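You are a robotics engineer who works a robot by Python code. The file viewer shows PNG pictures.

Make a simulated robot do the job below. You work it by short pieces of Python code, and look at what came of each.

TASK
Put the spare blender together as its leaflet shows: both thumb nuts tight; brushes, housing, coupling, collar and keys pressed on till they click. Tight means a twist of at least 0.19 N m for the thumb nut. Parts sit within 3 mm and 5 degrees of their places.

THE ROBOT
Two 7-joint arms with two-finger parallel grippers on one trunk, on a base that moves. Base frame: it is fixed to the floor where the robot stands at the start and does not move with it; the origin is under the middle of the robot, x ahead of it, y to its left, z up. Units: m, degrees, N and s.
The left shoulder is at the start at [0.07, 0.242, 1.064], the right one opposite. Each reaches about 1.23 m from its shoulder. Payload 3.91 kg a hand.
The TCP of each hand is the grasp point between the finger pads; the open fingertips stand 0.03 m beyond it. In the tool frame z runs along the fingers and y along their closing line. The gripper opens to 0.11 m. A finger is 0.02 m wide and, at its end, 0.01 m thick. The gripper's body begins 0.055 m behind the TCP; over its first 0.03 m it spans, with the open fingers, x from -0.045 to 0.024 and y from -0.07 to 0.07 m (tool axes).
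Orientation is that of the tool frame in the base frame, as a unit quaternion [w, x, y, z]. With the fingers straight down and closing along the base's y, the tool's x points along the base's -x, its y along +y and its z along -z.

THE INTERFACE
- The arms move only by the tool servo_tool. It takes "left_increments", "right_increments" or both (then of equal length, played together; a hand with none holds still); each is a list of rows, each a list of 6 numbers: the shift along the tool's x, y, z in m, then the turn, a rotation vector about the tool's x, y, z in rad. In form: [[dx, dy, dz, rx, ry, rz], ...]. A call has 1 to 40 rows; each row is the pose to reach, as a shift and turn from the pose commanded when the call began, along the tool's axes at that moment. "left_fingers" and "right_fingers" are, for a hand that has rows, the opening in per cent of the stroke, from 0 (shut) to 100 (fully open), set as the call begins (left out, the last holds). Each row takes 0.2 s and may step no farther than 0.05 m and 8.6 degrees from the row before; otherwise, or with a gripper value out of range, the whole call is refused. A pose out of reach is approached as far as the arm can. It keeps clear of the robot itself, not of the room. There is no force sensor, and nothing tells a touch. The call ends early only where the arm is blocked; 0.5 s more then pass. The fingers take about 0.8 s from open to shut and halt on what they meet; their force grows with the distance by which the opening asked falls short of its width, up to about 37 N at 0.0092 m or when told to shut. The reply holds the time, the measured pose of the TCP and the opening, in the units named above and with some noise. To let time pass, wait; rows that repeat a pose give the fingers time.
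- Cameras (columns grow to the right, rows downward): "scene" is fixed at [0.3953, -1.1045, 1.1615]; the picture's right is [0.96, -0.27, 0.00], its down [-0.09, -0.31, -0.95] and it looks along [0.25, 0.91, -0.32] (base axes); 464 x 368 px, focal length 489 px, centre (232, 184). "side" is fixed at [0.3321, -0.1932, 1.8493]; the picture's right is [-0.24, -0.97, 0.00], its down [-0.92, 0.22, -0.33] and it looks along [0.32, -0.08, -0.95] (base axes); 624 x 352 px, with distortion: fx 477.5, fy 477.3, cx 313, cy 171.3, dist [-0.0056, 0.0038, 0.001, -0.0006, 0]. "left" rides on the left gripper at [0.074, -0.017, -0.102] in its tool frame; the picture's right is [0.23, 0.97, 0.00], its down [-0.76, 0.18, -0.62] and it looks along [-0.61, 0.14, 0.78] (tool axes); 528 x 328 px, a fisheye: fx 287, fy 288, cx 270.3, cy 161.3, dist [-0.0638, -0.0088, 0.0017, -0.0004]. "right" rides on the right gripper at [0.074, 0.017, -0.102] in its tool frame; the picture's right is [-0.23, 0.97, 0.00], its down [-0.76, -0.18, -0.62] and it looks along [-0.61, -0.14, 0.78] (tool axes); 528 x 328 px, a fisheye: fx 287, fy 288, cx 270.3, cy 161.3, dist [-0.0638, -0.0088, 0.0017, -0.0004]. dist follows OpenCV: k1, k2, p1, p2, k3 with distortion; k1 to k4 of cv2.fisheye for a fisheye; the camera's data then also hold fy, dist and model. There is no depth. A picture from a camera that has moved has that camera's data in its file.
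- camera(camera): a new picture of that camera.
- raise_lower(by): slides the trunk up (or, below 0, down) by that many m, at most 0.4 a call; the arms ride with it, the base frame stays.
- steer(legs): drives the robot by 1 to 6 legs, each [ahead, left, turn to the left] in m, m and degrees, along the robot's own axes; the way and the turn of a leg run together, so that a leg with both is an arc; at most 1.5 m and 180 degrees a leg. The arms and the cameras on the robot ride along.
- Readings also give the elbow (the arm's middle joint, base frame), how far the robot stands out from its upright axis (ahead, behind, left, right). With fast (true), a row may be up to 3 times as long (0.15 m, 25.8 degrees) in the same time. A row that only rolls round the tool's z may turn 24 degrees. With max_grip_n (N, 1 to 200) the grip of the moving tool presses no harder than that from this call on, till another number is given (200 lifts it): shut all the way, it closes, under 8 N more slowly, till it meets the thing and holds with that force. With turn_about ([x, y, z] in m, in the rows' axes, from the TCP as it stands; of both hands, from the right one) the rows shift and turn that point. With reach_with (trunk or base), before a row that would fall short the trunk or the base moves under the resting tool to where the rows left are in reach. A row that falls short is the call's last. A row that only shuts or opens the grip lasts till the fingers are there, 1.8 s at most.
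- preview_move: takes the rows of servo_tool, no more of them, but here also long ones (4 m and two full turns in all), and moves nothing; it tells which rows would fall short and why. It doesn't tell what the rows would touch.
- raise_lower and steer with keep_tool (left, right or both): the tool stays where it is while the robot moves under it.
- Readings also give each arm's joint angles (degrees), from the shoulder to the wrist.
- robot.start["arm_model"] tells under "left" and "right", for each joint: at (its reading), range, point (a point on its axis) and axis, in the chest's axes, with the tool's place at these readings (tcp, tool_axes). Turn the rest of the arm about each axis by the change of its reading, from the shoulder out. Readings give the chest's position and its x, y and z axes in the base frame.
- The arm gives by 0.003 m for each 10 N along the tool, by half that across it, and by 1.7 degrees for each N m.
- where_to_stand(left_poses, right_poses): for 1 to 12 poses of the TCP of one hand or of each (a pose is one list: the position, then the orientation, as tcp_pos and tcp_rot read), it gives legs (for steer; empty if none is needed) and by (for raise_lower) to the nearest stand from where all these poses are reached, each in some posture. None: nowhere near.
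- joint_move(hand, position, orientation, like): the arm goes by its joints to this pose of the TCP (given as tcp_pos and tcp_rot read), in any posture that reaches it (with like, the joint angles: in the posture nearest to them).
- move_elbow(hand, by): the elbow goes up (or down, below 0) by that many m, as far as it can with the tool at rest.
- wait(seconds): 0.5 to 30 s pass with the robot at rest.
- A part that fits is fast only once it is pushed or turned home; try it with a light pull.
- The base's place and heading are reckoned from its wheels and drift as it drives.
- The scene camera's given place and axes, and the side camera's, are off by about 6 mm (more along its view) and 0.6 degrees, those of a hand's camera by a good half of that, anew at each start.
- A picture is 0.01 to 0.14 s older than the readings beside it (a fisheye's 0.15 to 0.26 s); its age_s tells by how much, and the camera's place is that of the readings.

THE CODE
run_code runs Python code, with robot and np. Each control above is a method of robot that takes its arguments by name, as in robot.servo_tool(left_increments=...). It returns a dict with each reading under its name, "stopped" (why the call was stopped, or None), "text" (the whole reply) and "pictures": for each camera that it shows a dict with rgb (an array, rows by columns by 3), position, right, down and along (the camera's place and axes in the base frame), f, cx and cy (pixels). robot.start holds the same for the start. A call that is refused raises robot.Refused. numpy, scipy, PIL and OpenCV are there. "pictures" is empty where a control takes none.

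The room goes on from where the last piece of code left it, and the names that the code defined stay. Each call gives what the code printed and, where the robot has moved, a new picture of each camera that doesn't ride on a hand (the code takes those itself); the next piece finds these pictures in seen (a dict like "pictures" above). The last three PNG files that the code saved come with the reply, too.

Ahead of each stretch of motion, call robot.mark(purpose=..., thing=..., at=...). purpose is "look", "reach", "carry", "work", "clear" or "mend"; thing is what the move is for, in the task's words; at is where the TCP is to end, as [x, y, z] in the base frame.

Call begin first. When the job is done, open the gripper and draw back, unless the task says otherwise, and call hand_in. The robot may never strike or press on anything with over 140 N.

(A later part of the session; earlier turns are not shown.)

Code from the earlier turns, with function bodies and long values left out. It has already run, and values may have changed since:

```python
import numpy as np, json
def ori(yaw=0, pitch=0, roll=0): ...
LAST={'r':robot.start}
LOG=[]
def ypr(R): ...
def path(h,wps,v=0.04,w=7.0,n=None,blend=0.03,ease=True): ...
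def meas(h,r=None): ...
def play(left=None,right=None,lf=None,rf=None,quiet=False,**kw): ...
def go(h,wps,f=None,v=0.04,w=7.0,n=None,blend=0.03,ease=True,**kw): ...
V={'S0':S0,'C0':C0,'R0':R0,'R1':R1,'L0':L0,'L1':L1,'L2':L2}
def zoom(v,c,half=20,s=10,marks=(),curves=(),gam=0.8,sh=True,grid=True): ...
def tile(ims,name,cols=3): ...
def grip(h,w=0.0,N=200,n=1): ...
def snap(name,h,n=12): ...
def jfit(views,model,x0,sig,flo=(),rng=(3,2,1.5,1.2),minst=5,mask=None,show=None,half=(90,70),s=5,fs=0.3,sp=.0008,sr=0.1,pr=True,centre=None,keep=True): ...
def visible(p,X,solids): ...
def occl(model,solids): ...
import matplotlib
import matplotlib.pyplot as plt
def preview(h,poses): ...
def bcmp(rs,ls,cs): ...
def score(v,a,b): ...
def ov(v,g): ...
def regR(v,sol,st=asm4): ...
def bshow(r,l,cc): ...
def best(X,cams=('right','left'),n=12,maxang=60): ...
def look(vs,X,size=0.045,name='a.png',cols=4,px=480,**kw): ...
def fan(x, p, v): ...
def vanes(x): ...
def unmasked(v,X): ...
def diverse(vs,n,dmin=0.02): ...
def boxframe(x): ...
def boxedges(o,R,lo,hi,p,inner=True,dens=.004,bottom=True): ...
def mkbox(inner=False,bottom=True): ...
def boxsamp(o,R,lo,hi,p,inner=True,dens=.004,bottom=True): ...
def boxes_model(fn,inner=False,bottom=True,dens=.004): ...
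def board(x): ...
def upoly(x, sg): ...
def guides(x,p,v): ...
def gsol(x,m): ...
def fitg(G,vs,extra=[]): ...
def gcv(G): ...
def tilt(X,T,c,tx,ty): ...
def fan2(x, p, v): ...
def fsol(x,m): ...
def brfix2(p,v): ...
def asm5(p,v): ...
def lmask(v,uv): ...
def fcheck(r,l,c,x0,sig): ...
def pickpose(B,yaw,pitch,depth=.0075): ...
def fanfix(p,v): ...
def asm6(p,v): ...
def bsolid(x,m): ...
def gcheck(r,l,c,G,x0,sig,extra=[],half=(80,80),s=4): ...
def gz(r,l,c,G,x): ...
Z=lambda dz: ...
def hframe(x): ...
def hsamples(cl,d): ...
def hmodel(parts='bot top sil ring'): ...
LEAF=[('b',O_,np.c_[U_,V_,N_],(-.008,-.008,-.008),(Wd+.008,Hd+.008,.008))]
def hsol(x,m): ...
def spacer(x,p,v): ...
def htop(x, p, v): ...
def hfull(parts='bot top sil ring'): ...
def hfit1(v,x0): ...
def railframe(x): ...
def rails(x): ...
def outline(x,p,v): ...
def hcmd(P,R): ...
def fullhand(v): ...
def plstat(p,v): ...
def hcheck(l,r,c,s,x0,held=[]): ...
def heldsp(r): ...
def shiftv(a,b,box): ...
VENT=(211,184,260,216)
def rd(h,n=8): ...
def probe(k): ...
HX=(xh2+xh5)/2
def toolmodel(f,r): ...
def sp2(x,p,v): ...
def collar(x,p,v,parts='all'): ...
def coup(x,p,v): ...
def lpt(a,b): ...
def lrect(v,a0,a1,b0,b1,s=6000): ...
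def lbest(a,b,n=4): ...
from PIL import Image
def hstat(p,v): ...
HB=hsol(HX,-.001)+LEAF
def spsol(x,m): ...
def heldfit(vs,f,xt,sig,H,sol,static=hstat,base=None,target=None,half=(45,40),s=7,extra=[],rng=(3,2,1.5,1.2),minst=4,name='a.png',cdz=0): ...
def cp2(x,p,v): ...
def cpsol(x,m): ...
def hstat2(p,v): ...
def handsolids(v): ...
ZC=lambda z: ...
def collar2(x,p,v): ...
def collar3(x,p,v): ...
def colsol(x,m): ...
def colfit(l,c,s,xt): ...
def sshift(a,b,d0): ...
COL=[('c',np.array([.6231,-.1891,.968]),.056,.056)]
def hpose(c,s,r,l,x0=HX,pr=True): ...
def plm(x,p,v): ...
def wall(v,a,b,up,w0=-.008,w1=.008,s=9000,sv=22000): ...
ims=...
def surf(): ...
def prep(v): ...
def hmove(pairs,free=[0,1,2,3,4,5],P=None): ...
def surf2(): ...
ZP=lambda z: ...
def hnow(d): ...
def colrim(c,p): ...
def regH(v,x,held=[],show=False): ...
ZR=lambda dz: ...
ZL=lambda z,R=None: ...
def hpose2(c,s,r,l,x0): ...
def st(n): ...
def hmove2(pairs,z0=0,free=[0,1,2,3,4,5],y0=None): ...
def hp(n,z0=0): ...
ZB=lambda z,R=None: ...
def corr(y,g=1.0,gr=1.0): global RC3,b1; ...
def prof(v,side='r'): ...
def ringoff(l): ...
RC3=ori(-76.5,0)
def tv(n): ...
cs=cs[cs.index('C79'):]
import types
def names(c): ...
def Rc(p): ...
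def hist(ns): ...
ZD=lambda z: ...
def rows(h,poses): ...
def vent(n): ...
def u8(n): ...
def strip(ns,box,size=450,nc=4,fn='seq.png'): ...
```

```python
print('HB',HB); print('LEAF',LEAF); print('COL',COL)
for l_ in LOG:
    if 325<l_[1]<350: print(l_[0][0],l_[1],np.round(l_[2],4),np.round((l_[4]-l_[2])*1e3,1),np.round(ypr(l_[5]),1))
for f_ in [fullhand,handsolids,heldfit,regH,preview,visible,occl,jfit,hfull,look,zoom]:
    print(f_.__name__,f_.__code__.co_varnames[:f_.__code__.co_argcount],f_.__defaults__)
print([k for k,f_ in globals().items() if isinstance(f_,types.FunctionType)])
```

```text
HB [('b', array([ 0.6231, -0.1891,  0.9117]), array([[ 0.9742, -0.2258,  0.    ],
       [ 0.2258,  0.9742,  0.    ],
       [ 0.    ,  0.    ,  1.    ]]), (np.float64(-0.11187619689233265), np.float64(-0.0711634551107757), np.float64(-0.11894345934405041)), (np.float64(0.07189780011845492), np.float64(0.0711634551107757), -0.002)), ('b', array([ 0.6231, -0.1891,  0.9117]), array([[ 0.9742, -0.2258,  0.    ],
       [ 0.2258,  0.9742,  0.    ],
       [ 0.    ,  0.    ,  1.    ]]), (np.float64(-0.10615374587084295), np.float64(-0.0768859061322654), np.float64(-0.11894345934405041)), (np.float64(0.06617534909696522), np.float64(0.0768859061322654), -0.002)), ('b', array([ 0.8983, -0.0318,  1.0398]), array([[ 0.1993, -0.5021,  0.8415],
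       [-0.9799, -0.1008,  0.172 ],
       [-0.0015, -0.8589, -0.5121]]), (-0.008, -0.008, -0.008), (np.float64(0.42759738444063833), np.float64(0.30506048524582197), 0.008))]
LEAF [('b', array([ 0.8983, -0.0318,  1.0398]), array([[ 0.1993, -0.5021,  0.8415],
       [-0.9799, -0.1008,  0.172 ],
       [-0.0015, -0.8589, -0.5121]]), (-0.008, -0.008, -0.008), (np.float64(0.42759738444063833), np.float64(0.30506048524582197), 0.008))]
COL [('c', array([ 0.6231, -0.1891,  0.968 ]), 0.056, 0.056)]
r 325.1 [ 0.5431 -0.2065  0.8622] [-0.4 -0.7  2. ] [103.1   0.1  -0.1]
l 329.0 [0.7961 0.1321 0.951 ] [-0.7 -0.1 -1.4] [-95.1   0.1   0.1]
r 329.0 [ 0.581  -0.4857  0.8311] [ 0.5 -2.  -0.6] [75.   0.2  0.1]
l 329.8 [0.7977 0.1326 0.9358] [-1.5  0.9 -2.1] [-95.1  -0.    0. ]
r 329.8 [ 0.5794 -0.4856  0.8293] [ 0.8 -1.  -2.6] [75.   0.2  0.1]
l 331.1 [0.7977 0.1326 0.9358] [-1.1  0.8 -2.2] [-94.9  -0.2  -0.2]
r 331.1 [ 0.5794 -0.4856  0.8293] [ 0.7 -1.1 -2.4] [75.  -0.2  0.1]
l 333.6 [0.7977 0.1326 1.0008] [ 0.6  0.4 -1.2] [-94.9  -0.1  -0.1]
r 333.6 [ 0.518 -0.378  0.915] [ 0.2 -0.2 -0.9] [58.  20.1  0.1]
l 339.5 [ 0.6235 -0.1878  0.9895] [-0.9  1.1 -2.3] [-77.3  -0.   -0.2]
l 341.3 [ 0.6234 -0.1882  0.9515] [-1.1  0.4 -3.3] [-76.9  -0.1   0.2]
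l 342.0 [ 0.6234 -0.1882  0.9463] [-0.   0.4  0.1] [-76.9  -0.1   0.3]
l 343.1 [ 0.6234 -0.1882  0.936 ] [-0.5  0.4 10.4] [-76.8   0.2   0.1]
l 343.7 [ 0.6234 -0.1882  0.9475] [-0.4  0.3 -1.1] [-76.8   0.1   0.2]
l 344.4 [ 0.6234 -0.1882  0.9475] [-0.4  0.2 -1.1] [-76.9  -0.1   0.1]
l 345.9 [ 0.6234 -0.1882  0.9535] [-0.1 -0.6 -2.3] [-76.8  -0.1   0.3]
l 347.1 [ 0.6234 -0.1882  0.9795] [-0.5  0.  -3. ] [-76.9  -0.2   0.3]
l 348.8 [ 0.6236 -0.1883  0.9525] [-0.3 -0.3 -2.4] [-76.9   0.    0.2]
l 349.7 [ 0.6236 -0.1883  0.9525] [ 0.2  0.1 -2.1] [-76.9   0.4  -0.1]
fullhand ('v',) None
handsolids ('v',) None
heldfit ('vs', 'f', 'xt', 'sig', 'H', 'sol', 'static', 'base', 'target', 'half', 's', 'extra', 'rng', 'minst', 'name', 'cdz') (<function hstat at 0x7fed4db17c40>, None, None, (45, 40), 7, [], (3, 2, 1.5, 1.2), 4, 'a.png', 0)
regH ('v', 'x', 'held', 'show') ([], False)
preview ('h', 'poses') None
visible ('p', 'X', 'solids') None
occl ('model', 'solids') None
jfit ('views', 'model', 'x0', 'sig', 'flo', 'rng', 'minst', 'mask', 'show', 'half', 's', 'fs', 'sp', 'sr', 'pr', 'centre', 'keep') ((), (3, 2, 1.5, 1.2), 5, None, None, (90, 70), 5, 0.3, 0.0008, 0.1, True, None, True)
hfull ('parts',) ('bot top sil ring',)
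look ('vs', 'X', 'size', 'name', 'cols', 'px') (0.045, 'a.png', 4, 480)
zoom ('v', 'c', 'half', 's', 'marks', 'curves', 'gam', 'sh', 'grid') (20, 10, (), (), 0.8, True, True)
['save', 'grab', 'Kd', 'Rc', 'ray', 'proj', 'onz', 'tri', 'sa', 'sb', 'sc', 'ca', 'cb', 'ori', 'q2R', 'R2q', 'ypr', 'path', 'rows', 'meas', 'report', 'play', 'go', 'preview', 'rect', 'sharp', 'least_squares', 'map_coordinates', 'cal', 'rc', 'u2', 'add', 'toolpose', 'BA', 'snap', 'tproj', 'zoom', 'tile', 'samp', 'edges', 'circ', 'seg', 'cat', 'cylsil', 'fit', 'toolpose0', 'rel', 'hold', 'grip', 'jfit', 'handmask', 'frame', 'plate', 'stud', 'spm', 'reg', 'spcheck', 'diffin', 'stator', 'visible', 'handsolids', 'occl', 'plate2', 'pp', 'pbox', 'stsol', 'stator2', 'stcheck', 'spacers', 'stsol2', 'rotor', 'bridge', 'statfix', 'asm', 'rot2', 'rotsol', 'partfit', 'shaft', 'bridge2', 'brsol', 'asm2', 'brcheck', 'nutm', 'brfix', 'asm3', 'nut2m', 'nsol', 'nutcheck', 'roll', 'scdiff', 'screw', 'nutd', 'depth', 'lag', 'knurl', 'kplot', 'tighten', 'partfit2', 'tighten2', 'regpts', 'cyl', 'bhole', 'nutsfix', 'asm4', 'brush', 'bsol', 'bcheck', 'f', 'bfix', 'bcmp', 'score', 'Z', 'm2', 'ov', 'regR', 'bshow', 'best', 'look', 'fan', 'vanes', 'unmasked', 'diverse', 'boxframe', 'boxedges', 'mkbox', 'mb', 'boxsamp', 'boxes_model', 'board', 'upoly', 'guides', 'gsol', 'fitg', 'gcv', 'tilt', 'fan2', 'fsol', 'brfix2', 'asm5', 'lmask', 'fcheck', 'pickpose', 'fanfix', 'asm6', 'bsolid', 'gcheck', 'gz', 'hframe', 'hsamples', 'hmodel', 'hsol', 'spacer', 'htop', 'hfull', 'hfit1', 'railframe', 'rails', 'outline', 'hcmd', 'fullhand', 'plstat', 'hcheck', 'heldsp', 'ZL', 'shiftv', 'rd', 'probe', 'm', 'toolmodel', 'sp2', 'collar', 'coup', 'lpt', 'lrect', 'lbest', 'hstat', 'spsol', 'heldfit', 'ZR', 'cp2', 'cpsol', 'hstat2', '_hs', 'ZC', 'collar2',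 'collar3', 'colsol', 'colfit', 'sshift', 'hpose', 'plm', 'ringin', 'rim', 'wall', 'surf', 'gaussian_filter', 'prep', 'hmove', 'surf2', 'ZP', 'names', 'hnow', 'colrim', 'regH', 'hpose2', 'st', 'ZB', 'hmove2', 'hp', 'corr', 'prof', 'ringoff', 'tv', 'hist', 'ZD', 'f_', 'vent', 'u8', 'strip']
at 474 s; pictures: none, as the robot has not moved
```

```python
robot.mark(purpose='mend',thing='collar',at=[0.6094,-0.0261,0.818])
cp_=np.array([0.6094,-0.0261,0.0])
ZT=lambda z:(cp_+[0,0,z],RC3)
w1=path('left',[ZD(.995),(cp_+[0,-0.005,.985],RC3),ZT(.86),ZT(.822)],v=0.035,blend=0.02)
print(len(w1))
play(left=w1+[ZT(.822)],max_grip_n=25)
snap('L140','left'); snap('D1','scene'); snap('SD1','side')
Image.fromarray(u8('L140')).resize((1056,656)).save('a.png')
```

```text
12
left t=476.9 pos [ 0.6079 -0.0261  0.8206] err mm [-1.5  0.  -1.4] ypr [-76.35  -0.07   0.09] rerr [ 0.09 -0.07  0.15] w 0.1048 q [91.7, 29.0, -97.3, 118.8, 87.7, -83.5, 13.6] 
L140 cam-tcp [ 0.6076 -0.0266  0.8202] [-76.26   0.02  -0.05] read [ 0.6079 -0.0261  0.8206] [-76.35  -0.07   0.09]
at 477 s; pictures: scene, side, a.png
```

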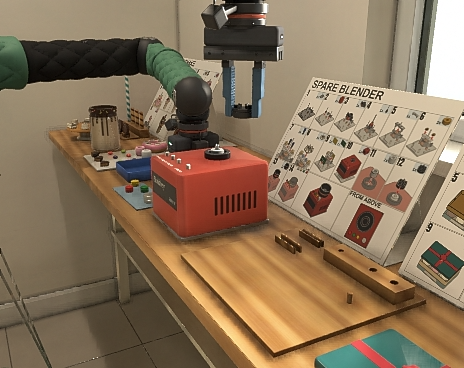

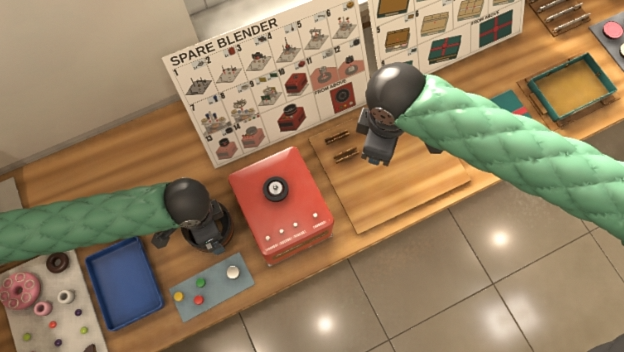

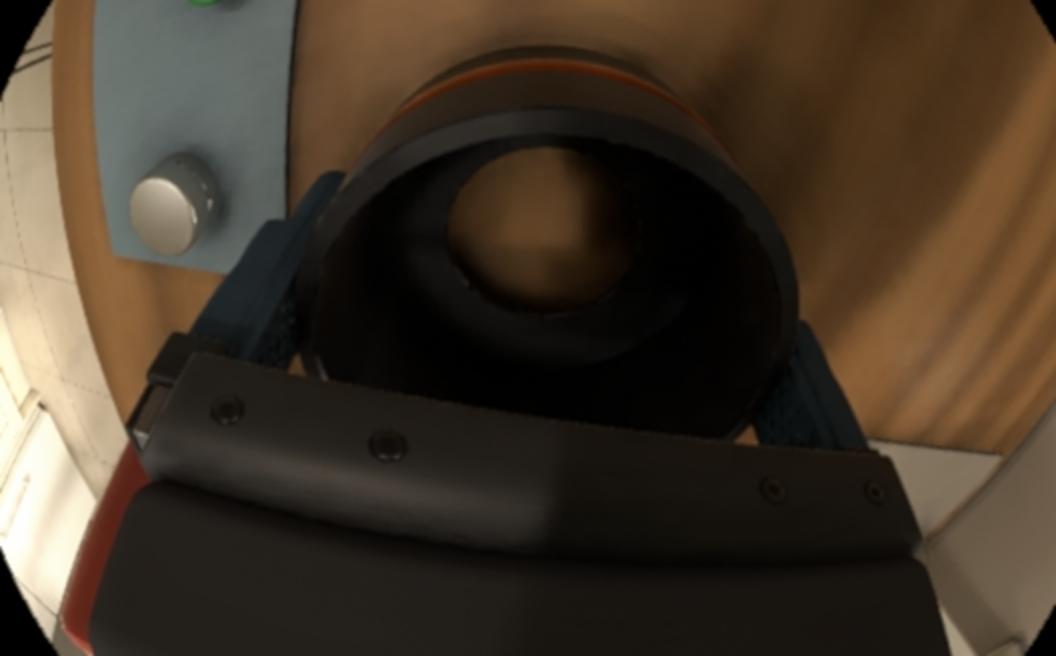

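```python
print(np.round(HX,4))
go('left',[ZT(.8165)],n=2)
snap('L141','left')
robot.mark(purpose='reach',thing='housing',at=[0.6236,-0.1888,0.946])
grip('left',0.11,200,1)
RH_=ori(-76.9,0)
ZH=lambda z:(np.array([0.6240,-0.1890,z]),RH_)
w1=path('left',[ZT(.885)],v=0.035)
play(left=w1)
snap('L142','left')
w1=path('left',[(cp_+[0,-0.005,.985],RC3),ZH(.99),ZH(.962)],v=0.04,blend=0.03)
play(left=w1+[ZH(.962)],lf=0.066)
snap('L143','left'); hp('D2')
tile([Image.fromarray(u8(n)).resize((792,492)) for n in ['L142','L143']]) if False else None
o=Image.new('RGB',(1584,492))
for i,n in enumerate(['L142','L143']): o.paste(Image.fromarray(u8(n)).resize((792,492)),(792*i,0))
o.save('a.png')
```

```text
[ 0.6231 -0.1891  0.9117  0.2278  0.      0.      0.1149  0.0749  0.0799  0.1199  0.0129  0.0258  0.018   0.011   0.0072  0.0076 -0.0838  0.0561
  0.0262 -0.0038 -0.0475  0.0038  0.0072  0.007 ]
left t=477.6 pos [ 0.6078 -0.0269  0.815 ] err mm [-1.6 -0.8 -1.5] ypr [-76.35  -0.07   0.09] rerr [ 0.09 -0.07  0.15] w 0.1048 q [91.3, 28.9, -97.5, 118.7, 87.2, -83.3, 13.6] 
L141 cam-tcp [ 0.6086 -0.0273  0.8148] [-76.23   0.11  -0.02] read [ 0.6078 -0.0269  0.815 ] [-76.35  -0.07   0.09]
left t=478.2 pos [ 0.6081 -0.0264  0.8146] err mm [-1.3 -0.3 -1.9] ypr [-76.35  -0.09  -0.07] rerr [0.07 0.09 0.15] w 0.1101 q [91.3, 28.9, -97.6, 118.6, 87.2, -83.3, 13.5] 
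left t=479.4 pos [ 0.6078 -0.0263  0.8847] err mm [-1.6 -0.2 -0.3] ypr [-76.35  -0.07   0.09] rerr [ 0.09 -0.07  0.15] w 0.1101 q [95.7, 29.3, -94.0, 119.0, 93.4, -86.5, 13.2] 
L142 cam-tcp [ 0.6082 -0.0269  0.884 ] [-76.21  -0.08  -0.13] read [ 0.6078 -0.0263  0.8847] [-76.35  -0.07   0.09]
left t=481.7 pos [ 0.6229 -0.1901  0.961 ] err mm [-1.1 -1.1 -1. ] ypr [-76.77  -0.18  -0.14] rerr [0.14 0.18 0.14] w 0.0658 q [99.9, 11.6, -90.2, 104.3, 99.4, -89.3, 15.9] 
L143 cam-tcp [ 0.6215 -0.1906  0.9599] [-76.76  -0.15  -0.16] read [ 0.6229 -0.1901  0.961 ] [-76.77  -0.18  -0.14]
   housing dX dY dz rollX pitchY yaw [ 0.22 -0.23  0.06  0.1  -0.06 -0.39]
at 482 s; pictures: scene, side, a.png
```

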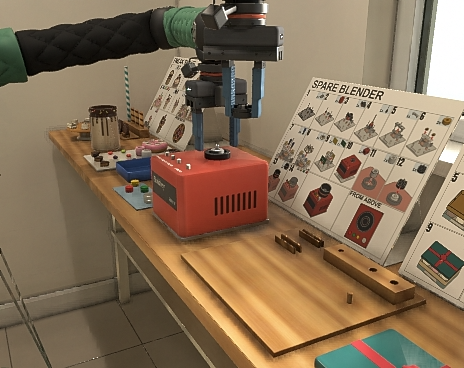

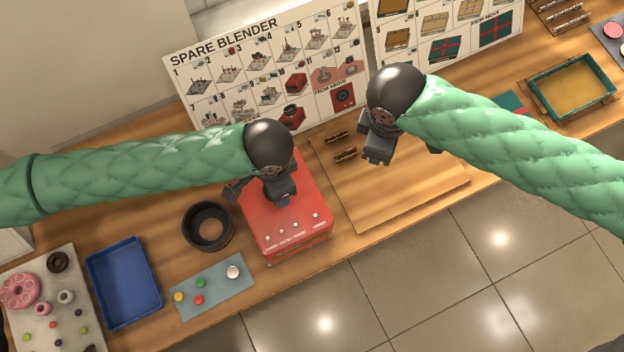

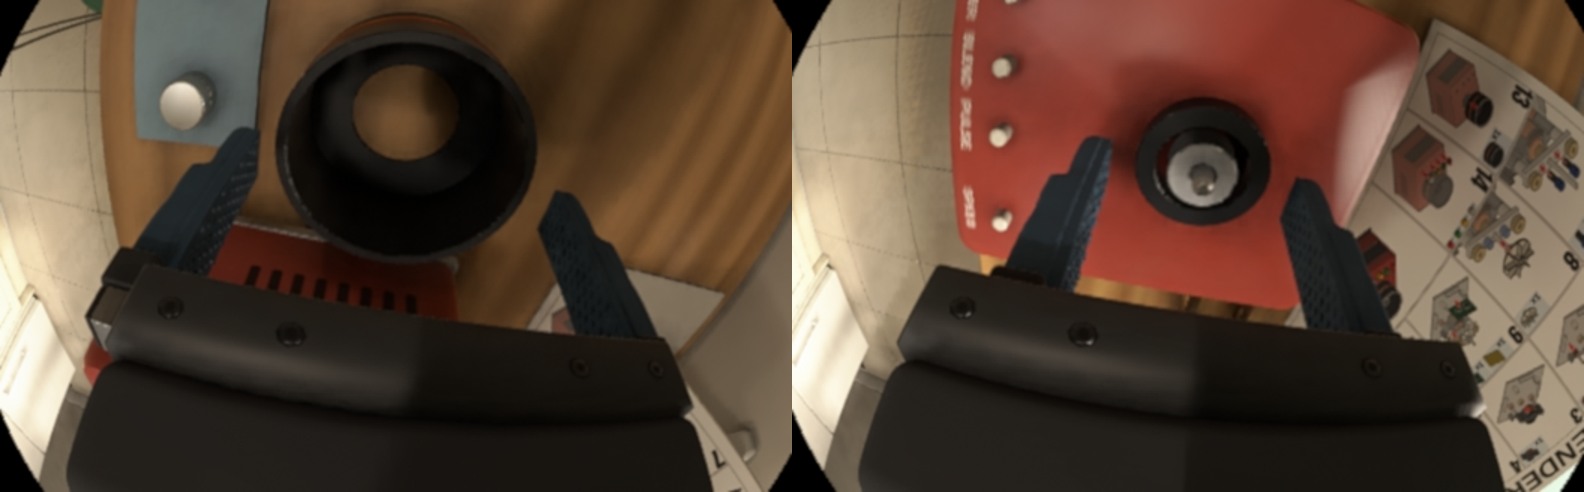

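```python
ZH=lambda z:(np.array([0.6244,-0.1886,z]),RH_)
play(left=path('left',[ZH(.9455)],n=3),lf=0.057)
robot.mark(purpose='work',thing='housing',at=[0.6244,-0.1886,0.955])
grip('left',0.0,1,4)
s0=vent('E0'); snap('LE0','left')
z=.9455
for N in [1,1.6,2.3,3.2,4.5,6.5]:
    z+=0.002
    play(left=path('left',[ZH(z)],n=2,ease=False)+[ZH(z)],max_grip_n=N)
    s=vent('E_%g'%N); snap('LE_%g'%N,'left')
    if s[1]<s0[1]-0.45: print('lifted at',N); break
```

```text
left t=482.7 pos [ 0.625  -0.187   0.9438] err mm [ 0.6  1.6 -1.7] ypr [-76.77  -0.27  -0.21] rerr [0.21 0.27 0.14] w 0.057 q [99.4, 11.7, -91.4, 104.6, 98.6, -88.2, 15.9] 
left t=484.6 pos [ 0.6246 -0.1869  0.9438] err mm [ 0.2  1.7 -1.7] ypr [-76.93  -0.25  -0.05] rerr [ 0.23  0.11 -0.03] w 0.0508 q [99.3, 11.7, -91.4, 104.6, 98.5, -88.2, 15.7] 
    E0 [-0.25  0.04]
LE0 cam-tcp [ 0.6233 -0.1882  0.9441] [-76.95  -0.27   0.02] read [ 0.6246 -0.1869  0.9438] [-76.93  -0.25  -0.05]
left t=485.3 pos [ 0.6246 -0.1871  0.9439] err mm [ 0.2  1.5 -3.6] ypr [-77.02  -0.32   0.04] rerr [ 0.32  0.04 -0.12] w 0.0507 q [99.3, 11.7, -91.4, 104.6, 98.5, -88.3, 15.7] 
    E_1 [-0.28  0.05]
LE_1 cam-tcp [ 0.6234 -0.1883  0.9442] [-76.98  -0.32   0.03] read [ 0.6246 -0.1871  0.9439] [-77.02  -0.32   0.04]
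left t=486.1 pos [ 0.6231 -0.1883  0.9465] err mm [-1.3  0.3 -3. ] ypr [-77.02  -0.16   0.02] rerr [ 0.16  0.02 -0.12] w 0.0508 q [99.4, 11.8, -91.2, 104.7, 98.6, -88.3, 15.7] 
    E_1.6 [-0.28  0.05]
LE_1.6 cam-tcp [ 0.6224 -0.1885  0.9464] [-77.    -0.05   0.06] read [ 0.6231 -0.1883  0.9465] [-77.02  -0.16   0.02]
left t=486.8 pos [ 0.6232 -0.1882  0.9474] err mm [-1.2  0.4 -4.1] ypr [-77.02  -0.16   0.02] rerr [ 0.16  0.02 -0.12] w 0.0508 q [99.4, 11.8, -91.1, 104.6, 98.7, -88.4, 15.7] 
    E_2.3 [-0.28  0.05]
LE_2.3 cam-tcp [ 0.6234 -0.1891  0.9474] [-76.99  -0.01   0.  ] read [ 0.6232 -0.1882  0.9474] [-77.02  -0.16   0.02]
left t=487.7 pos [ 0.6238 -0.1882  0.9501] err mm [-0.6  0.4 -3.4] ypr [-77.02  -0.25  -0.05] rerr [ 0.23  0.11 -0.12] w 0.0508 q [99.6, 11.7, -91.0, 104.5, 98.8, -88.5, 15.7] 
    E_3.2 [-0.28  0.03]
LE_3.2 cam-tcp [ 0.6229 -0.1898  0.9496] [-77.    -0.11   0.05] read [ 0.6238 -0.1882  0.9501] [-77.02  -0.25  -0.05]
left t=488.4 pos [ 0.6232 -0.1893  0.954 ] err mm [-1.2 -0.7 -1.5] ypr [-77.02  -0.16   0.02] rerr [ 0.16  0.02 -0.12] w 0.0508 q [99.7, 11.8, -90.8, 104.5, 99.0, -88.7, 15.6] 
    E_4.5 [-0.24  0.05]
LE_4.5 cam-tcp [ 0.6225 -0.1886  0.9523] [-77.04  -0.1   -0.09] read [ 0.6232 -0.1893  0.954 ] [-77.02  -0.16   0.02]
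left t=490.0 pos [ 0.6244 -0.188   0.9545] err mm [ 0.   0.6 -3. ] ypr [-77.02  -0.21   0.27] rerr [ 0.27 -0.21 -0.12] w 0.0346 q [99.8, 11.7, -90.7, 104.6, 98.9, -88.8, 15.8] 
    E_6.5 [-0.28  0.04]
LE_6.5 cam-tcp [ 0.6232 -0.1874  0.9558] [-76.86  -0.33   0.12] read [ 0.6244 -0.188   0.9545] [-77.02  -0.21   0.27]
at 491 s; pictures: scene, side
```

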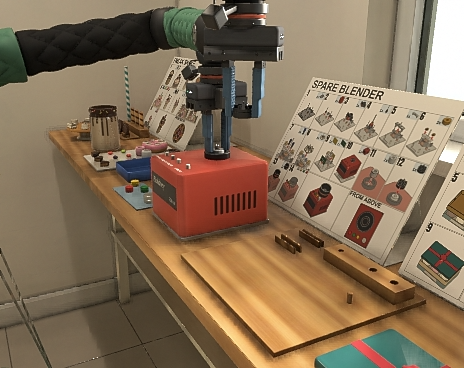

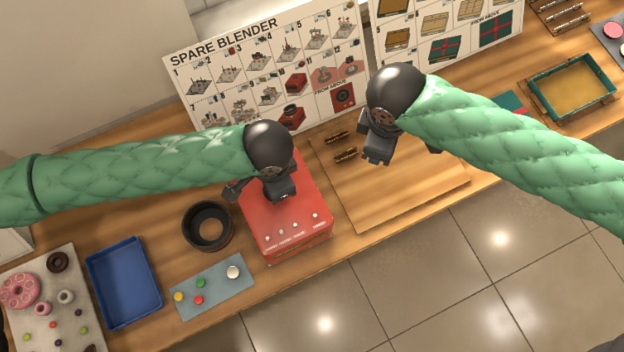

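```python
snap('LE9','left'); print(meas('left'))
strip(['L143','LE0','LE_2.3','LE_4.5','LE_6.5','LE9'],(190,50,370,200),size=600,nc=3,fn='a.png')
print(LAST['r']['text'][:900])
```

```text
LE9 cam-tcp [ 0.6232 -0.1874  0.9558] [-76.86  -0.33   0.12] read [ 0.6244 -0.188   0.9545] [-77.02  -0.21   0.27]
(array([ 0.6244, -0.188 ,  0.9545]), array([[-0.2247,  0.9744,  0.0037],
       [ 0.9744,  0.2247,  0.0047],
       [ 0.0037,  0.0047, -1.    ]]))
time_s: 490.0
left_tcp_pos: [0.6244, -0.188, 0.9545]
left_tcp_rot: [0.0, 0.623, 0.783, 0.003]
left_grip_width: 0.0346
left_joint angles: [99.8, 11.7, -90.7, 104.6, 98.9, -88.8, 15.8]
left_elbow: [0.5976, 0.317, 1.1581]
right_tcp_pos: [0.6161, -0.3855, 1.0575]
right_tcp_rot: [-0.001, -0.484, 0.875, 0.001]
right_grip_width: 0.0306
right_joint angles: [-30.1, 117.7, 41.0, 120.0, 114.0, -84.7, -12.7]
right_elbow: [0.2305, -0.709, 1.2875]
left joints allow a turn about the tool's z of: [180.0, -160.0]
trunk travel left (down, up): [-0.509, 0.431]
robot x, y, heading: [0.0029, -0.0032, -0.1]
stands out: [0.703, 0.27, 0.375, 0.813]
chest position: [0.0106, -0.0034, 1.0637]
chest axes: [[1.0, 0.0001, -0.0088], [0.0, 1.0, 0.004], [0.0088, -0.004, 1.0]]
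at 491 s; pictures: a.png
```

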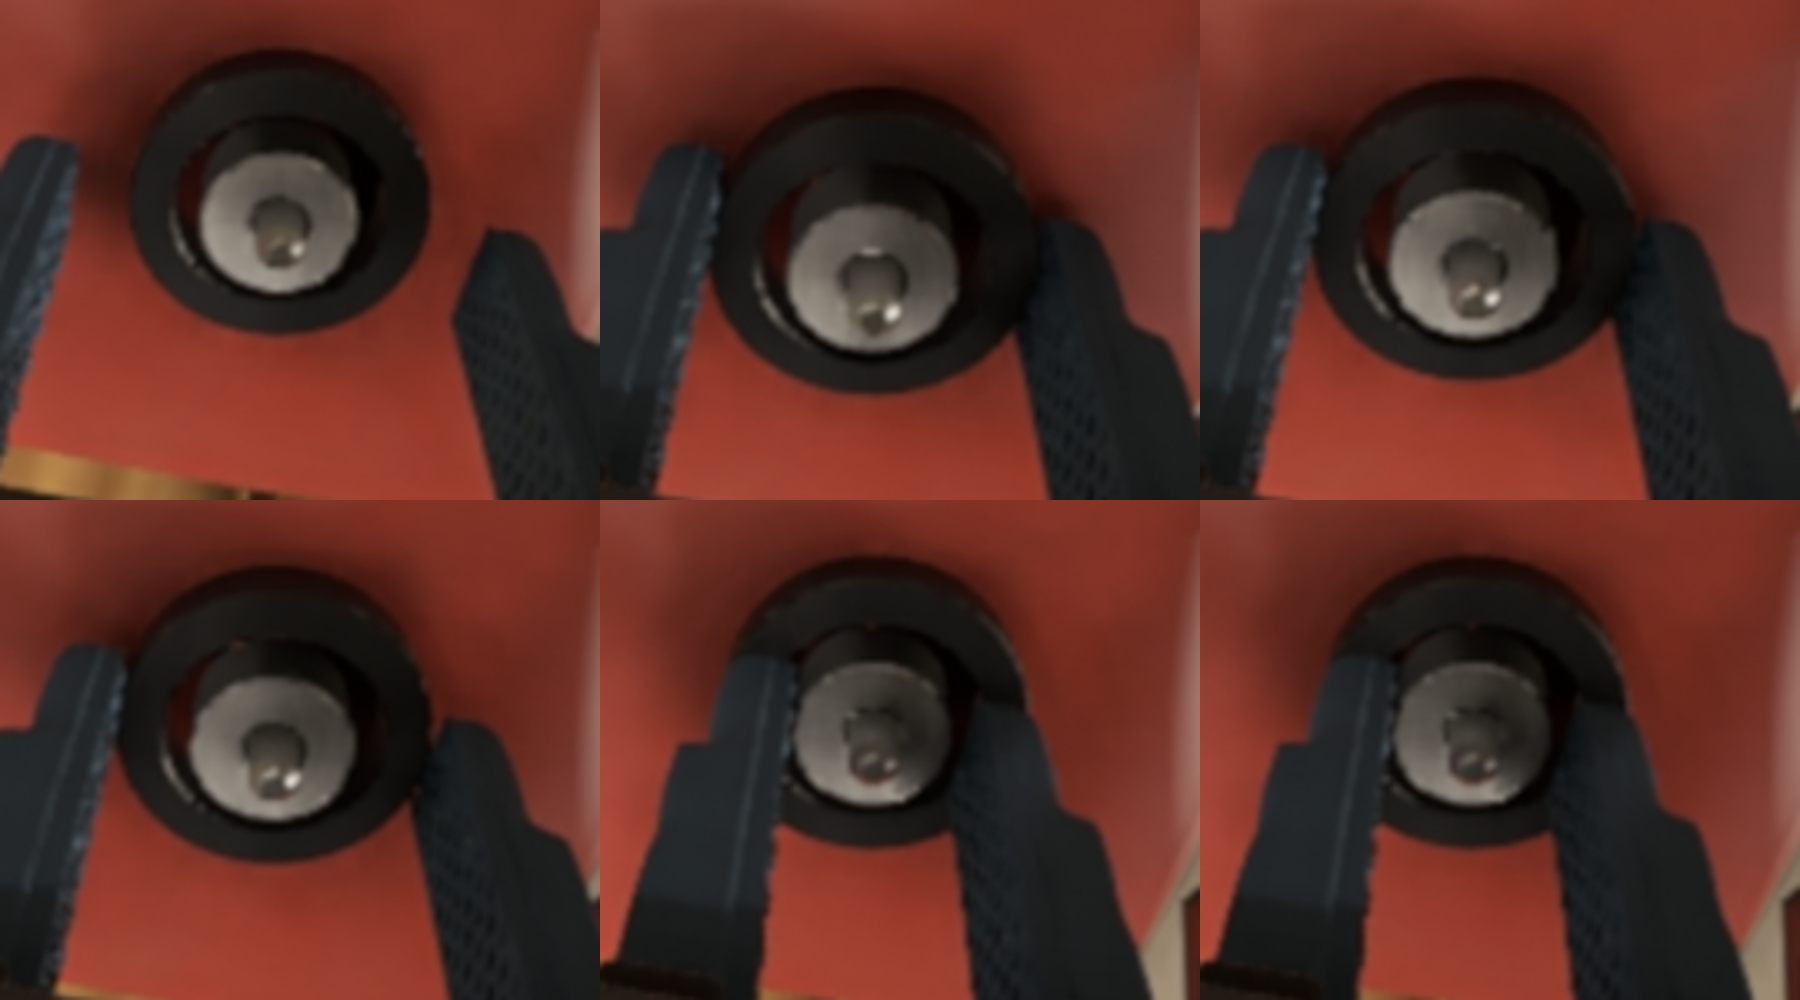

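```python
robot.mark(purpose='work',thing='housing',at=[0.6244,-0.1886,0.955])
play(left=[ZH(.9585),ZH(.9585)]+path('left',[ZH(.9455)],n=3),lf=0.057,max_grip_n=200)
grip('left',0.0,5,2)
s0=vent('F0'); snap('LF0','left')
z=.9455
for N,dz in [(5,.004),(7,.002),(9.5,.002),(13,.002)]:
    z+=dz
    play(left=path('left',[ZH(z)],n=2,ease=False)+[ZH(z)],max_grip_n=N)
    s=vent('F_%g'%N); snap('LF_%g'%N,'left')
    if s[1]<s0[1]-0.35: print('lifted at',N); break
```

```text
left t=492.1 pos [ 0.6237 -0.1889  0.944 ] err mm [-0.7 -0.3 -1.5] ypr [-77.09   0.03  -0.41] rerr [-0.13  0.39 -0.19] w 0.0566 q [98.9, 11.8, -91.0, 104.5, 98.4, -88.3, 15.6] 
left t=493.6 pos [ 0.6237 -0.1871  0.943 ] err mm [-0.7  1.5 -2.5] ypr [-76.93  -0.23   0.11] rerr [ 0.25 -0.05 -0.03] w 0.0507 q [99.0, 11.7, -91.1, 104.6, 98.2, -88.5, 15.7] 
    F0 [-0.28  0.05]
LF0 cam-tcp [ 0.6226 -0.1891  0.9427] [-77.1   -0.23   0.01] read [ 0.6237 -0.1871  0.943 ] [-76.93  -0.23   0.11]
left t=494.4 pos [ 0.6239 -0.1869  0.9467] err mm [-0.5  1.7 -2.8] ypr [-76.93  -0.14   0.18] rerr [ 0.18 -0.14 -0.03] w 0.0507 q [99.1, 11.8, -90.9, 104.7, 98.3, -88.6, 15.7] 
    F_5 [ 0.09 -0.18]
LF_5 cam-tcp [ 0.623  -0.1888  0.9457] [-77.    -0.08   0.04] read [ 0.6239 -0.1869  0.9467] [-76.93  -0.14   0.18]
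left t=495.1 pos [ 0.6241 -0.1878  0.9491] err mm [-0.3  0.8 -2.4] ypr [-76.93  -0.14   0.18] rerr [ 0.18 -0.14 -0.03] w 0.0507 q [99.2, 11.8, -90.8, 104.7, 98.4, -88.7, 15.8] 
    F_7 [-0.01 -0.87]
LF_7 cam-tcp [ 0.6225 -0.1899  0.9469] [-77.05  -0.09   0.13] read [ 0.6241 -0.1878  0.9491] [-76.93  -0.14   0.18]
lifted at 7
at 495 s; pictures: scene, side
```

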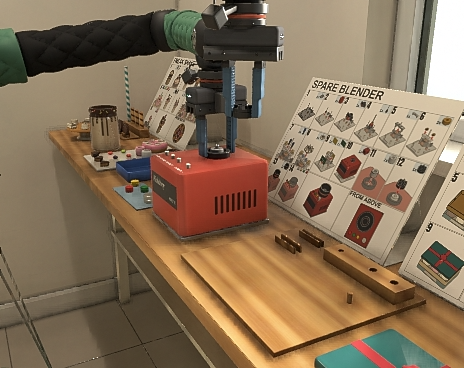

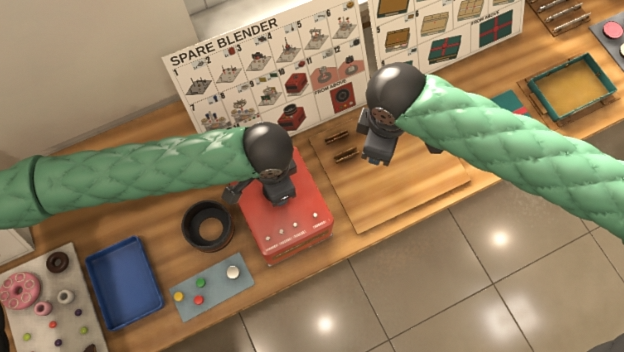

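```python
z+=0.0025
play(left=path('left',[ZH(z)],n=2,ease=False)+[ZH(z)],max_grip_n=7)
s1=vent('G0'); hp('G0')
for N in [5,4,3,2,1]:
    play(left=[ZH(z)]*2,max_grip_n=N)
    s=vent('G_%g'%N)
    if s[1]>s1[1]+0.6: print('slipped at',N); break
hp('G1')
```

```text
left t=495.8 pos [ 0.6236 -0.1894  0.95  ] err mm [-0.8 -0.8 -4. ] ypr [-76.93  -0.14   0.18] rerr [ 0.18 -0.14 -0.03] w 0.0507 q [99.3, 11.7, -90.6, 104.5, 98.6, -88.9, 15.6] 
    G0 [ 0.19 -2.09]
   housing dX dY dz rollX pitchY yaw [ 0.46 -0.22  4.15 -0.04  0.01 -0.13]
left t=496.3 pos [ 0.6226 -0.1877  0.9508] err mm [-1.8  0.9 -3.2] ypr [-76.93  -0.14   0.18] rerr [ 0.18 -0.14 -0.03] w 0.0506 q [99.4, 11.8, -90.6, 104.7, 98.6, -88.9, 15.8] 
    G_5 [ 0.02 -2.38]
left t=496.8 pos [ 0.6234 -0.1894  0.9504] err mm [-1.  -0.8 -3.6] ypr [-76.93  -0.3    0.2 ] rerr [ 0.34 -0.12 -0.03] w 0.0506 q [99.4, 11.7, -90.6, 104.5, 98.6, -89.0, 15.7] 
    G_4 [ 0.13 -1.57]
left t=497.4 pos [ 0.6234 -0.1892  0.9503] err mm [-1.  -0.6 -3.7] ypr [-76.93  -0.3    0.2 ] rerr [ 0.34 -0.12 -0.03] w 0.0505 q [99.4, 11.7, -90.6, 104.5, 98.6, -89.0, 15.7] 
    G_3 [ 0.15 -0.6 ]
slipped at 3
   housing dX dY dz rollX pitchY yaw [ 0.5   0.01  1.44  0.11 -0.21 -0.07]
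at 497 s; pictures: scene, side
```

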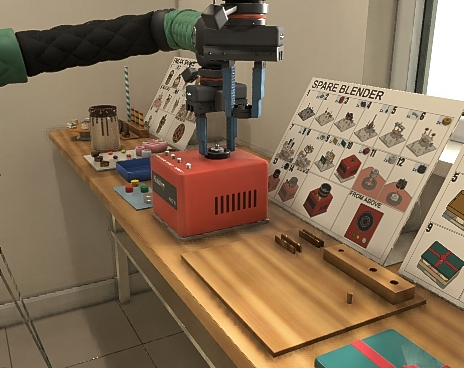

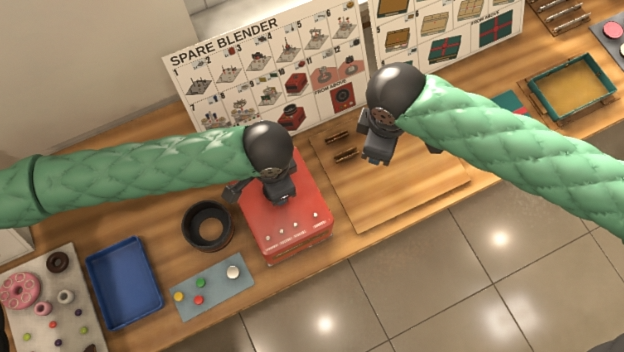

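```python
robot.mark(purpose='work',thing='housing',at=[0.6238,-0.1886,0.9435])
ZH=lambda z:(np.array([0.6238,-0.1886,z]),RH_)
for i,(z,n_) in enumerate([(.9455,2),(.9425,2),(.937,2)]):
    play(left=path('left',[ZH(z)],n=n_,ease=False))
    vent('H%d'%i); hp('H%d'%i)
play(left=[ZH(.946)]*2)
vent('H3'); hp('H3')
```

```text
left t=498.3 pos [ 0.6229 -0.1888  0.9465] err mm [-0.9 -0.2  1. ] ypr [-76.93  -0.3    0.2 ] rerr [ 0.34 -0.12 -0.03] w 0.0507 q [99.6, 11.7, -91.4, 104.6, 98.7, -88.2, 15.7] 
    H0 [ 0.02 -0.34]
   housing dX dY dz rollX pitchY yaw [ 0.18 -0.05  0.68 -0.02 -0.18 -0.02]
left t=499.0 pos [ 0.6229 -0.1882  0.942 ] err mm [-0.9  0.4 -0.5] ypr [-76.93  -0.3    0.2 ] rerr [ 0.34 -0.12 -0.03] w 0.0506 q [99.4, 11.7, -91.5, 104.7, 98.5, -88.1, 15.8] 
    H1 [-0.06 -0.14]
   housing dX dY dz rollX pitchY yaw [ 0.02  0.11  0.22  0.   -0.09  0.02]
left t=499.6 pos [ 0.6229 -0.1881  0.9419] err mm [-0.9  0.5  4.9] ypr [-77.09  -0.     0.  ] rerr [ 0.    0.   -0.19] w 0.0505 q [99.3, 11.8, -91.5, 104.6, 98.4, -87.9, 15.7] 
    H2 [-0.01 -0.05]
   housing dX dY dz rollX pitchY yaw [-0.04 -0.06  0.16  0.01 -0.01  0.01]
left t=500.3 pos [ 0.6229 -0.188   0.9421] err mm [-0.9  0.6 -3.9] ypr [-77.09  -0.07   0.09] rerr [ 0.09 -0.07 -0.19] w 0.0507 q [99.4, 11.8, -91.4, 104.8, 98.4, -88.1, 15.8] 
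    H3 [-0.01 -0.06]
   housing dX dY dz rollX pitchY yaw [-0.02 -0.02  0.13 -0.   -0.01  0.01]
at 500 s; pictures: scene, side
```

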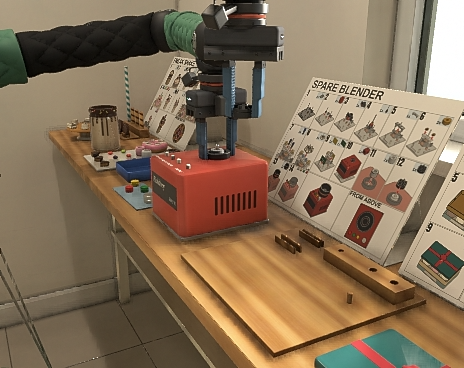

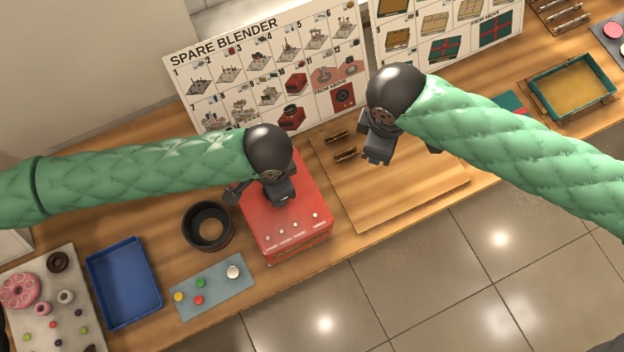

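```python
boxes={'vent':VENT,'label':(152,176,182,206),'corner':(160,205,200,240),'board':(250,300,400,360),'leaf':(320,85,440,125),'rack':(272,228,326,256)}
for n in ['C88','Cp5','Cp7','C91','C92','C93','C94','C97','C98','Cq0','Cq3','C99','C100','C101','C102','C103','Cr1','Cr3','CC_c','D1','H2','H3']:
    out=[]
    for k,b in boxes.items():
        try: out.append('%s %s'%(k,np.round(shiftv('H3',n,b),2)))
        except Exception: out.append(k+' x')
    print(n.ljust(5),' '.join(out))
strip(['C98','Cq3','C99','C100','C101','C102'],(120,60,320,260),size=600,nc=3,fn='a.png')
```

```text
C88   vent [ 0.04 -0.01] label [-5.05 -3.96] corner [-0.21  0.15] board [0.08 0.03] leaf [0. 0.] rack [-0.04 -0.02]
Cp5   vent [-0.01  0.02] label [-4.52 -3.68] corner [-0.15  0.12] board [0.04 0.  ] leaf [-0. -0.] rack [-0.04 -0.02]
Cp7   vent [-0.    0.02] label [-5.09 -4.  ] corner [-0.21  0.2 ] board [0.04 0.03] leaf [-0. -0.] rack [-0.04 -0.03]
C91   vent [-0.01  0.02] label [-5.1  -4.02] corner [-0.2  0.2] board [0.05 0.03] leaf [-0. -0.] rack [-0.04 -0.01]
C92   vent [-0.01  0.01] label [-4.87 -3.79] corner [-0.1   0.28] board [0.04 0.03] leaf [ 0. -0.] rack [-0.04 -0.04]
C93   vent [-0.  0.] label [ 0.02 -0.01] corner [-0.05 -0.01] board [0.03 0.04] leaf [-0. -0.] rack [0.   0.03]
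C94   vent [-0.    0.01] label [ 0.03 -0.01] corner [-0.01  0.03] board [0.   0.02] leaf [0. 0.] rack [-0.01 -0.01]
C97   vent [-0. -0.] label [ 0.02 -0.01] corner [-0.04 -0.03] board [ 0.04 -0.05] leaf [ 0. -0.] rack [-0.01 -0.02]
C98   vent [-0.01  0.01] label [ 0.02 -0.01] corner [-0.06 -0.  ] board [ 0.06 -0.03] leaf [-0.  0.] rack [-0.01  0.01]
Cq0   vent [-0.01  0.01] label [ 0.01 -0.01] corner [-0.04 -0.  ] board [ 0.05 -0.01] leaf [-0.  0.] rack [-0.02  0.01]
Cq3   vent [-0.  0.] label [0.04 0.01] corner [-0.04 -0.03] board [ 0.04 -0.04] leaf [ 0. -0.] rack [-0.02 -0.01]
C99   vent [-0.  0.] label [ 0.03 -0.  ] corner [-0.07 -0.02] board [ 0.06 -0.03] leaf [-0.  0.] rack [-0.01  0.02]
C100  vent [0.   0.07] label [0.08 0.09] corner [0.02 0.08] board [ 0.06 -0.02] leaf [-0.  0.] rack [-0.01  0.02]
C101  vent [0.01 0.05] label [0.05 0.08] corner [0.06 0.07] board [ 0.06 -0.03] leaf [ 0. -0.] rack [0.   0.01]
C102  vent [0.01 0.05] label [0.06 0.07] corner [0.01 0.07] board [ 0.03 -0.02] leaf [ 0. -0.] rack [-0.05 -0.01]
C103  vent [0.12 0.14] label [0.42 0.26] corner [0.19 0.15] board [ 0.05 -0.02] leaf [-0. -0.] rack [-0.05 -0.03]
Cr1   vent [-0.03  0.02] label [-0.   -0.01] corner [-0.04  0.  ] board [ 0.03 -0.03] leaf [ 0. -0.] rack [-0.06 -0.02]
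Cr3   vent [-0.01  0.01] label [-0.   -0.01] corner [-0.05  0.01] board [ 0.03 -0.02] leaf [ 0. -0.] rack [-0.04 -0.02]
CC_c  vent [-0.21  0.07] label [-0.05 -0.03] corner [-0.1 -0. ] board [ 0.02 -0.01] leaf [-0.  0.] rack [-0.02 -0.01]
D1    vent [-0.08  0.24] label [0.17 0.07] corner [-0.11 -0.02] board [ 0.02 -0.  ] leaf [0. 0.] rack [0.01 0.04]
H2    vent [0. 0.] label [ 0.01 -0.  ] corner [0.04 0.05] board [ 0.01 -0.01] leaf [-0. -0.] rack [-0.01  0.02]
H3    vent [0. 0.] label [-0. -0.] corner [0. 0.] board [-0.  0.] leaf [ 0. -0.] rack [0. 0.]
at 500 s; pictures: a.png
```

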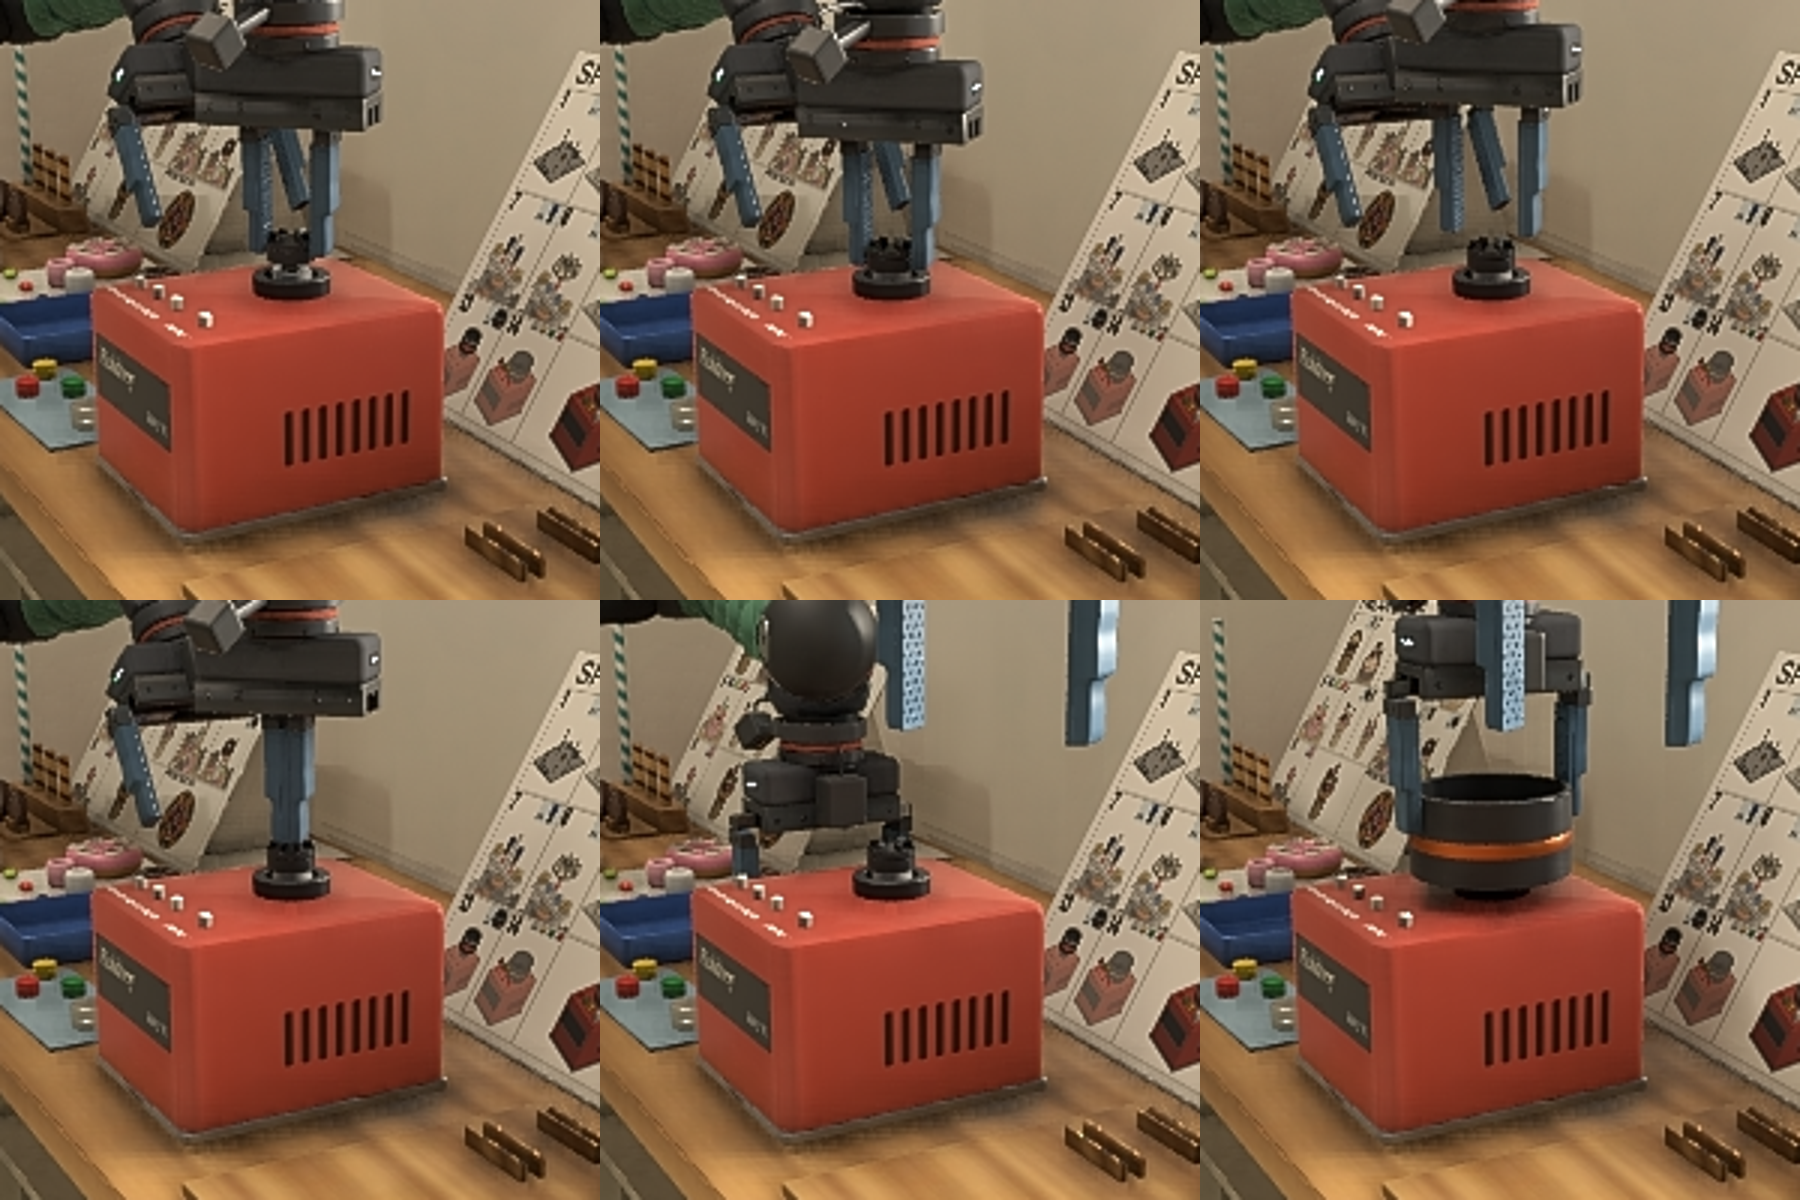

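```python
from scipy.ndimage import map_coordinates as mc_
def eprof(n,a,b,off):
    a=np.array(a,float);b=np.array(b,float);d=(b-a)/np.linalg.norm(b-a);nn=np.array([-d[1],d[0]])
    t_=np.linspace(0,1,150)[:,None,None]
    Pp=a+(b-a)*t_+nn*off[None,:,None]
    im=V[n]['rgb'].astype(float)
    return np.stack([mc_(im[...,k],[Pp[...,1],Pp[...,0]],order=3).mean(0) for k in range(3)],1)
off=np.arange(-5,6.01,0.1)
import matplotlib; matplotlib.use('Agg'); import matplotlib.pyplot as plt
fig,ax=plt.subplots(1,2,figsize=(14,6))
for n in ['C99','C100','C101','C102','C103','Cr1','Cr3','Cr4','H3']:
    pr=eprof(n,(190,236.6),(262,220.3),off); pr=pr/pr[-10:].mean()
    ax[0].plot(off,pr[:,1],label=n); ax[1].plot(off,pr[:,0]-pr[:,1])
ax[0].legend(); fig.savefig('a.png')
strip(['Cq3','C99','C100','C101'],(200,132,236,168),size=450,nc=4,fn='b.png')
```

```text
Traceback (most recent call last):
  File "code277", line 9, in <module>
    import matplotlib; matplotlib.use('Agg'); import matplotlib.pyplot as plt
    ^^^^^^^^^^^^^^^^^
ModuleNotFoundError: No module named 'matplotlib'
at 500 s; pictures: none, as the robot has not moved
```

```python
a_,b_=(190,236.6),(262,220.3)
ref=eprof('C99',a_,b_,off)
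print(np.round(ref[::5]*(255 if ref.max()<2 else 1)).astype(int).tolist())
def pshift(n,lo,hi,a_=a_,b_=b_,r='C99'):
    ref=eprof(r,a_,b_,off); pr=eprof(n,a_,b_,off); m_=(off>=lo)&(off<=hi)
    g=np.gradient(ref,off,axis=0)
    A_=np.c_[-g[m_].ravel(),np.kron(np.ones((m_.sum(),1)),np.eye(3))*ref[m_].ravel()[:,None]]
    return np.linalg.lstsq(A_,pr[m_].ravel(),rcond=None)[0][0]
for n in ['Cq3','C100','C101','C102','C103','Cr1','Cr3','Cr4','CC_c','D1','H3']:
    print(n,[round(pshift(n,lo,hi),3) for lo,hi in [(-4,-0.5),(-2,1),(0.5,3.5),(1.5,5)]])
strip(['Cq3','C99','C100','C101'],(200,132,236,168),size=450,nc=4,fn='b.png')
strip(['C99','C100','C101','H3'],(170,205,280,250),size=900,nc=2,fn='a.png')
```

```text
[[117, 44, 28], [115, 43, 27], [114, 43, 27], [113, 42, 27], [111, 41, 26], [108, 41, 26], [104, 41, 26], [97, 40, 27], [89, 41, 28], [86, 47, 35], [86, 57, 45], [84, 62, 50], [77, 60, 46], [72, 56, 41], [72, 56, 40], [71, 55, 39], [67, 50, 34], [64, 47, 29], [65, 48, 30], [70, 52, 34], [74, 55, 37], [78, 58, 39], [82, 61, 41]]
Cq3 [np.float64(-0.033), np.float64(0.0), np.float64(0.035), np.float64(-0.063)]
C100 [np.float64(0.051), np.float64(0.068), np.float64(0.002), np.float64(-0.035)]
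C101 [np.float64(0.122), np.float64(0.134), np.float64(0.047), np.float64(-0.104)]
C102 [np.float64(0.139), np.float64(0.123), np.float64(0.002), np.float64(-0.129)]
C103 [np.float64(0.173), np.float64(0.119), np.float64(-0.03), np.float64(-0.164)]
Cr1 [np.float64(0.134), np.float64(0.14), np.float64(0.015), np.float64(-0.127)]
Cr3 [np.float64(0.086), np.float64(0.085), np.float64(0.015), np.float64(-0.109)]
Cr4 [np.float64(0.178), np.float64(0.089), np.float64(-0.096), np.float64(-0.086)]
CC_c [np.float64(0.024), np.float64(0.049), np.float64(0.015), np.float64(-0.174)]
D1 [np.float64(0.183), np.float64(0.139), np.float64(-0.028), np.float64(-0.03)]
H3 [np.float64(0.076), np.float64(0.129), np.float64(0.06), np.float64(-0.122)]
at 500 s; pictures: b.png, a.png
```

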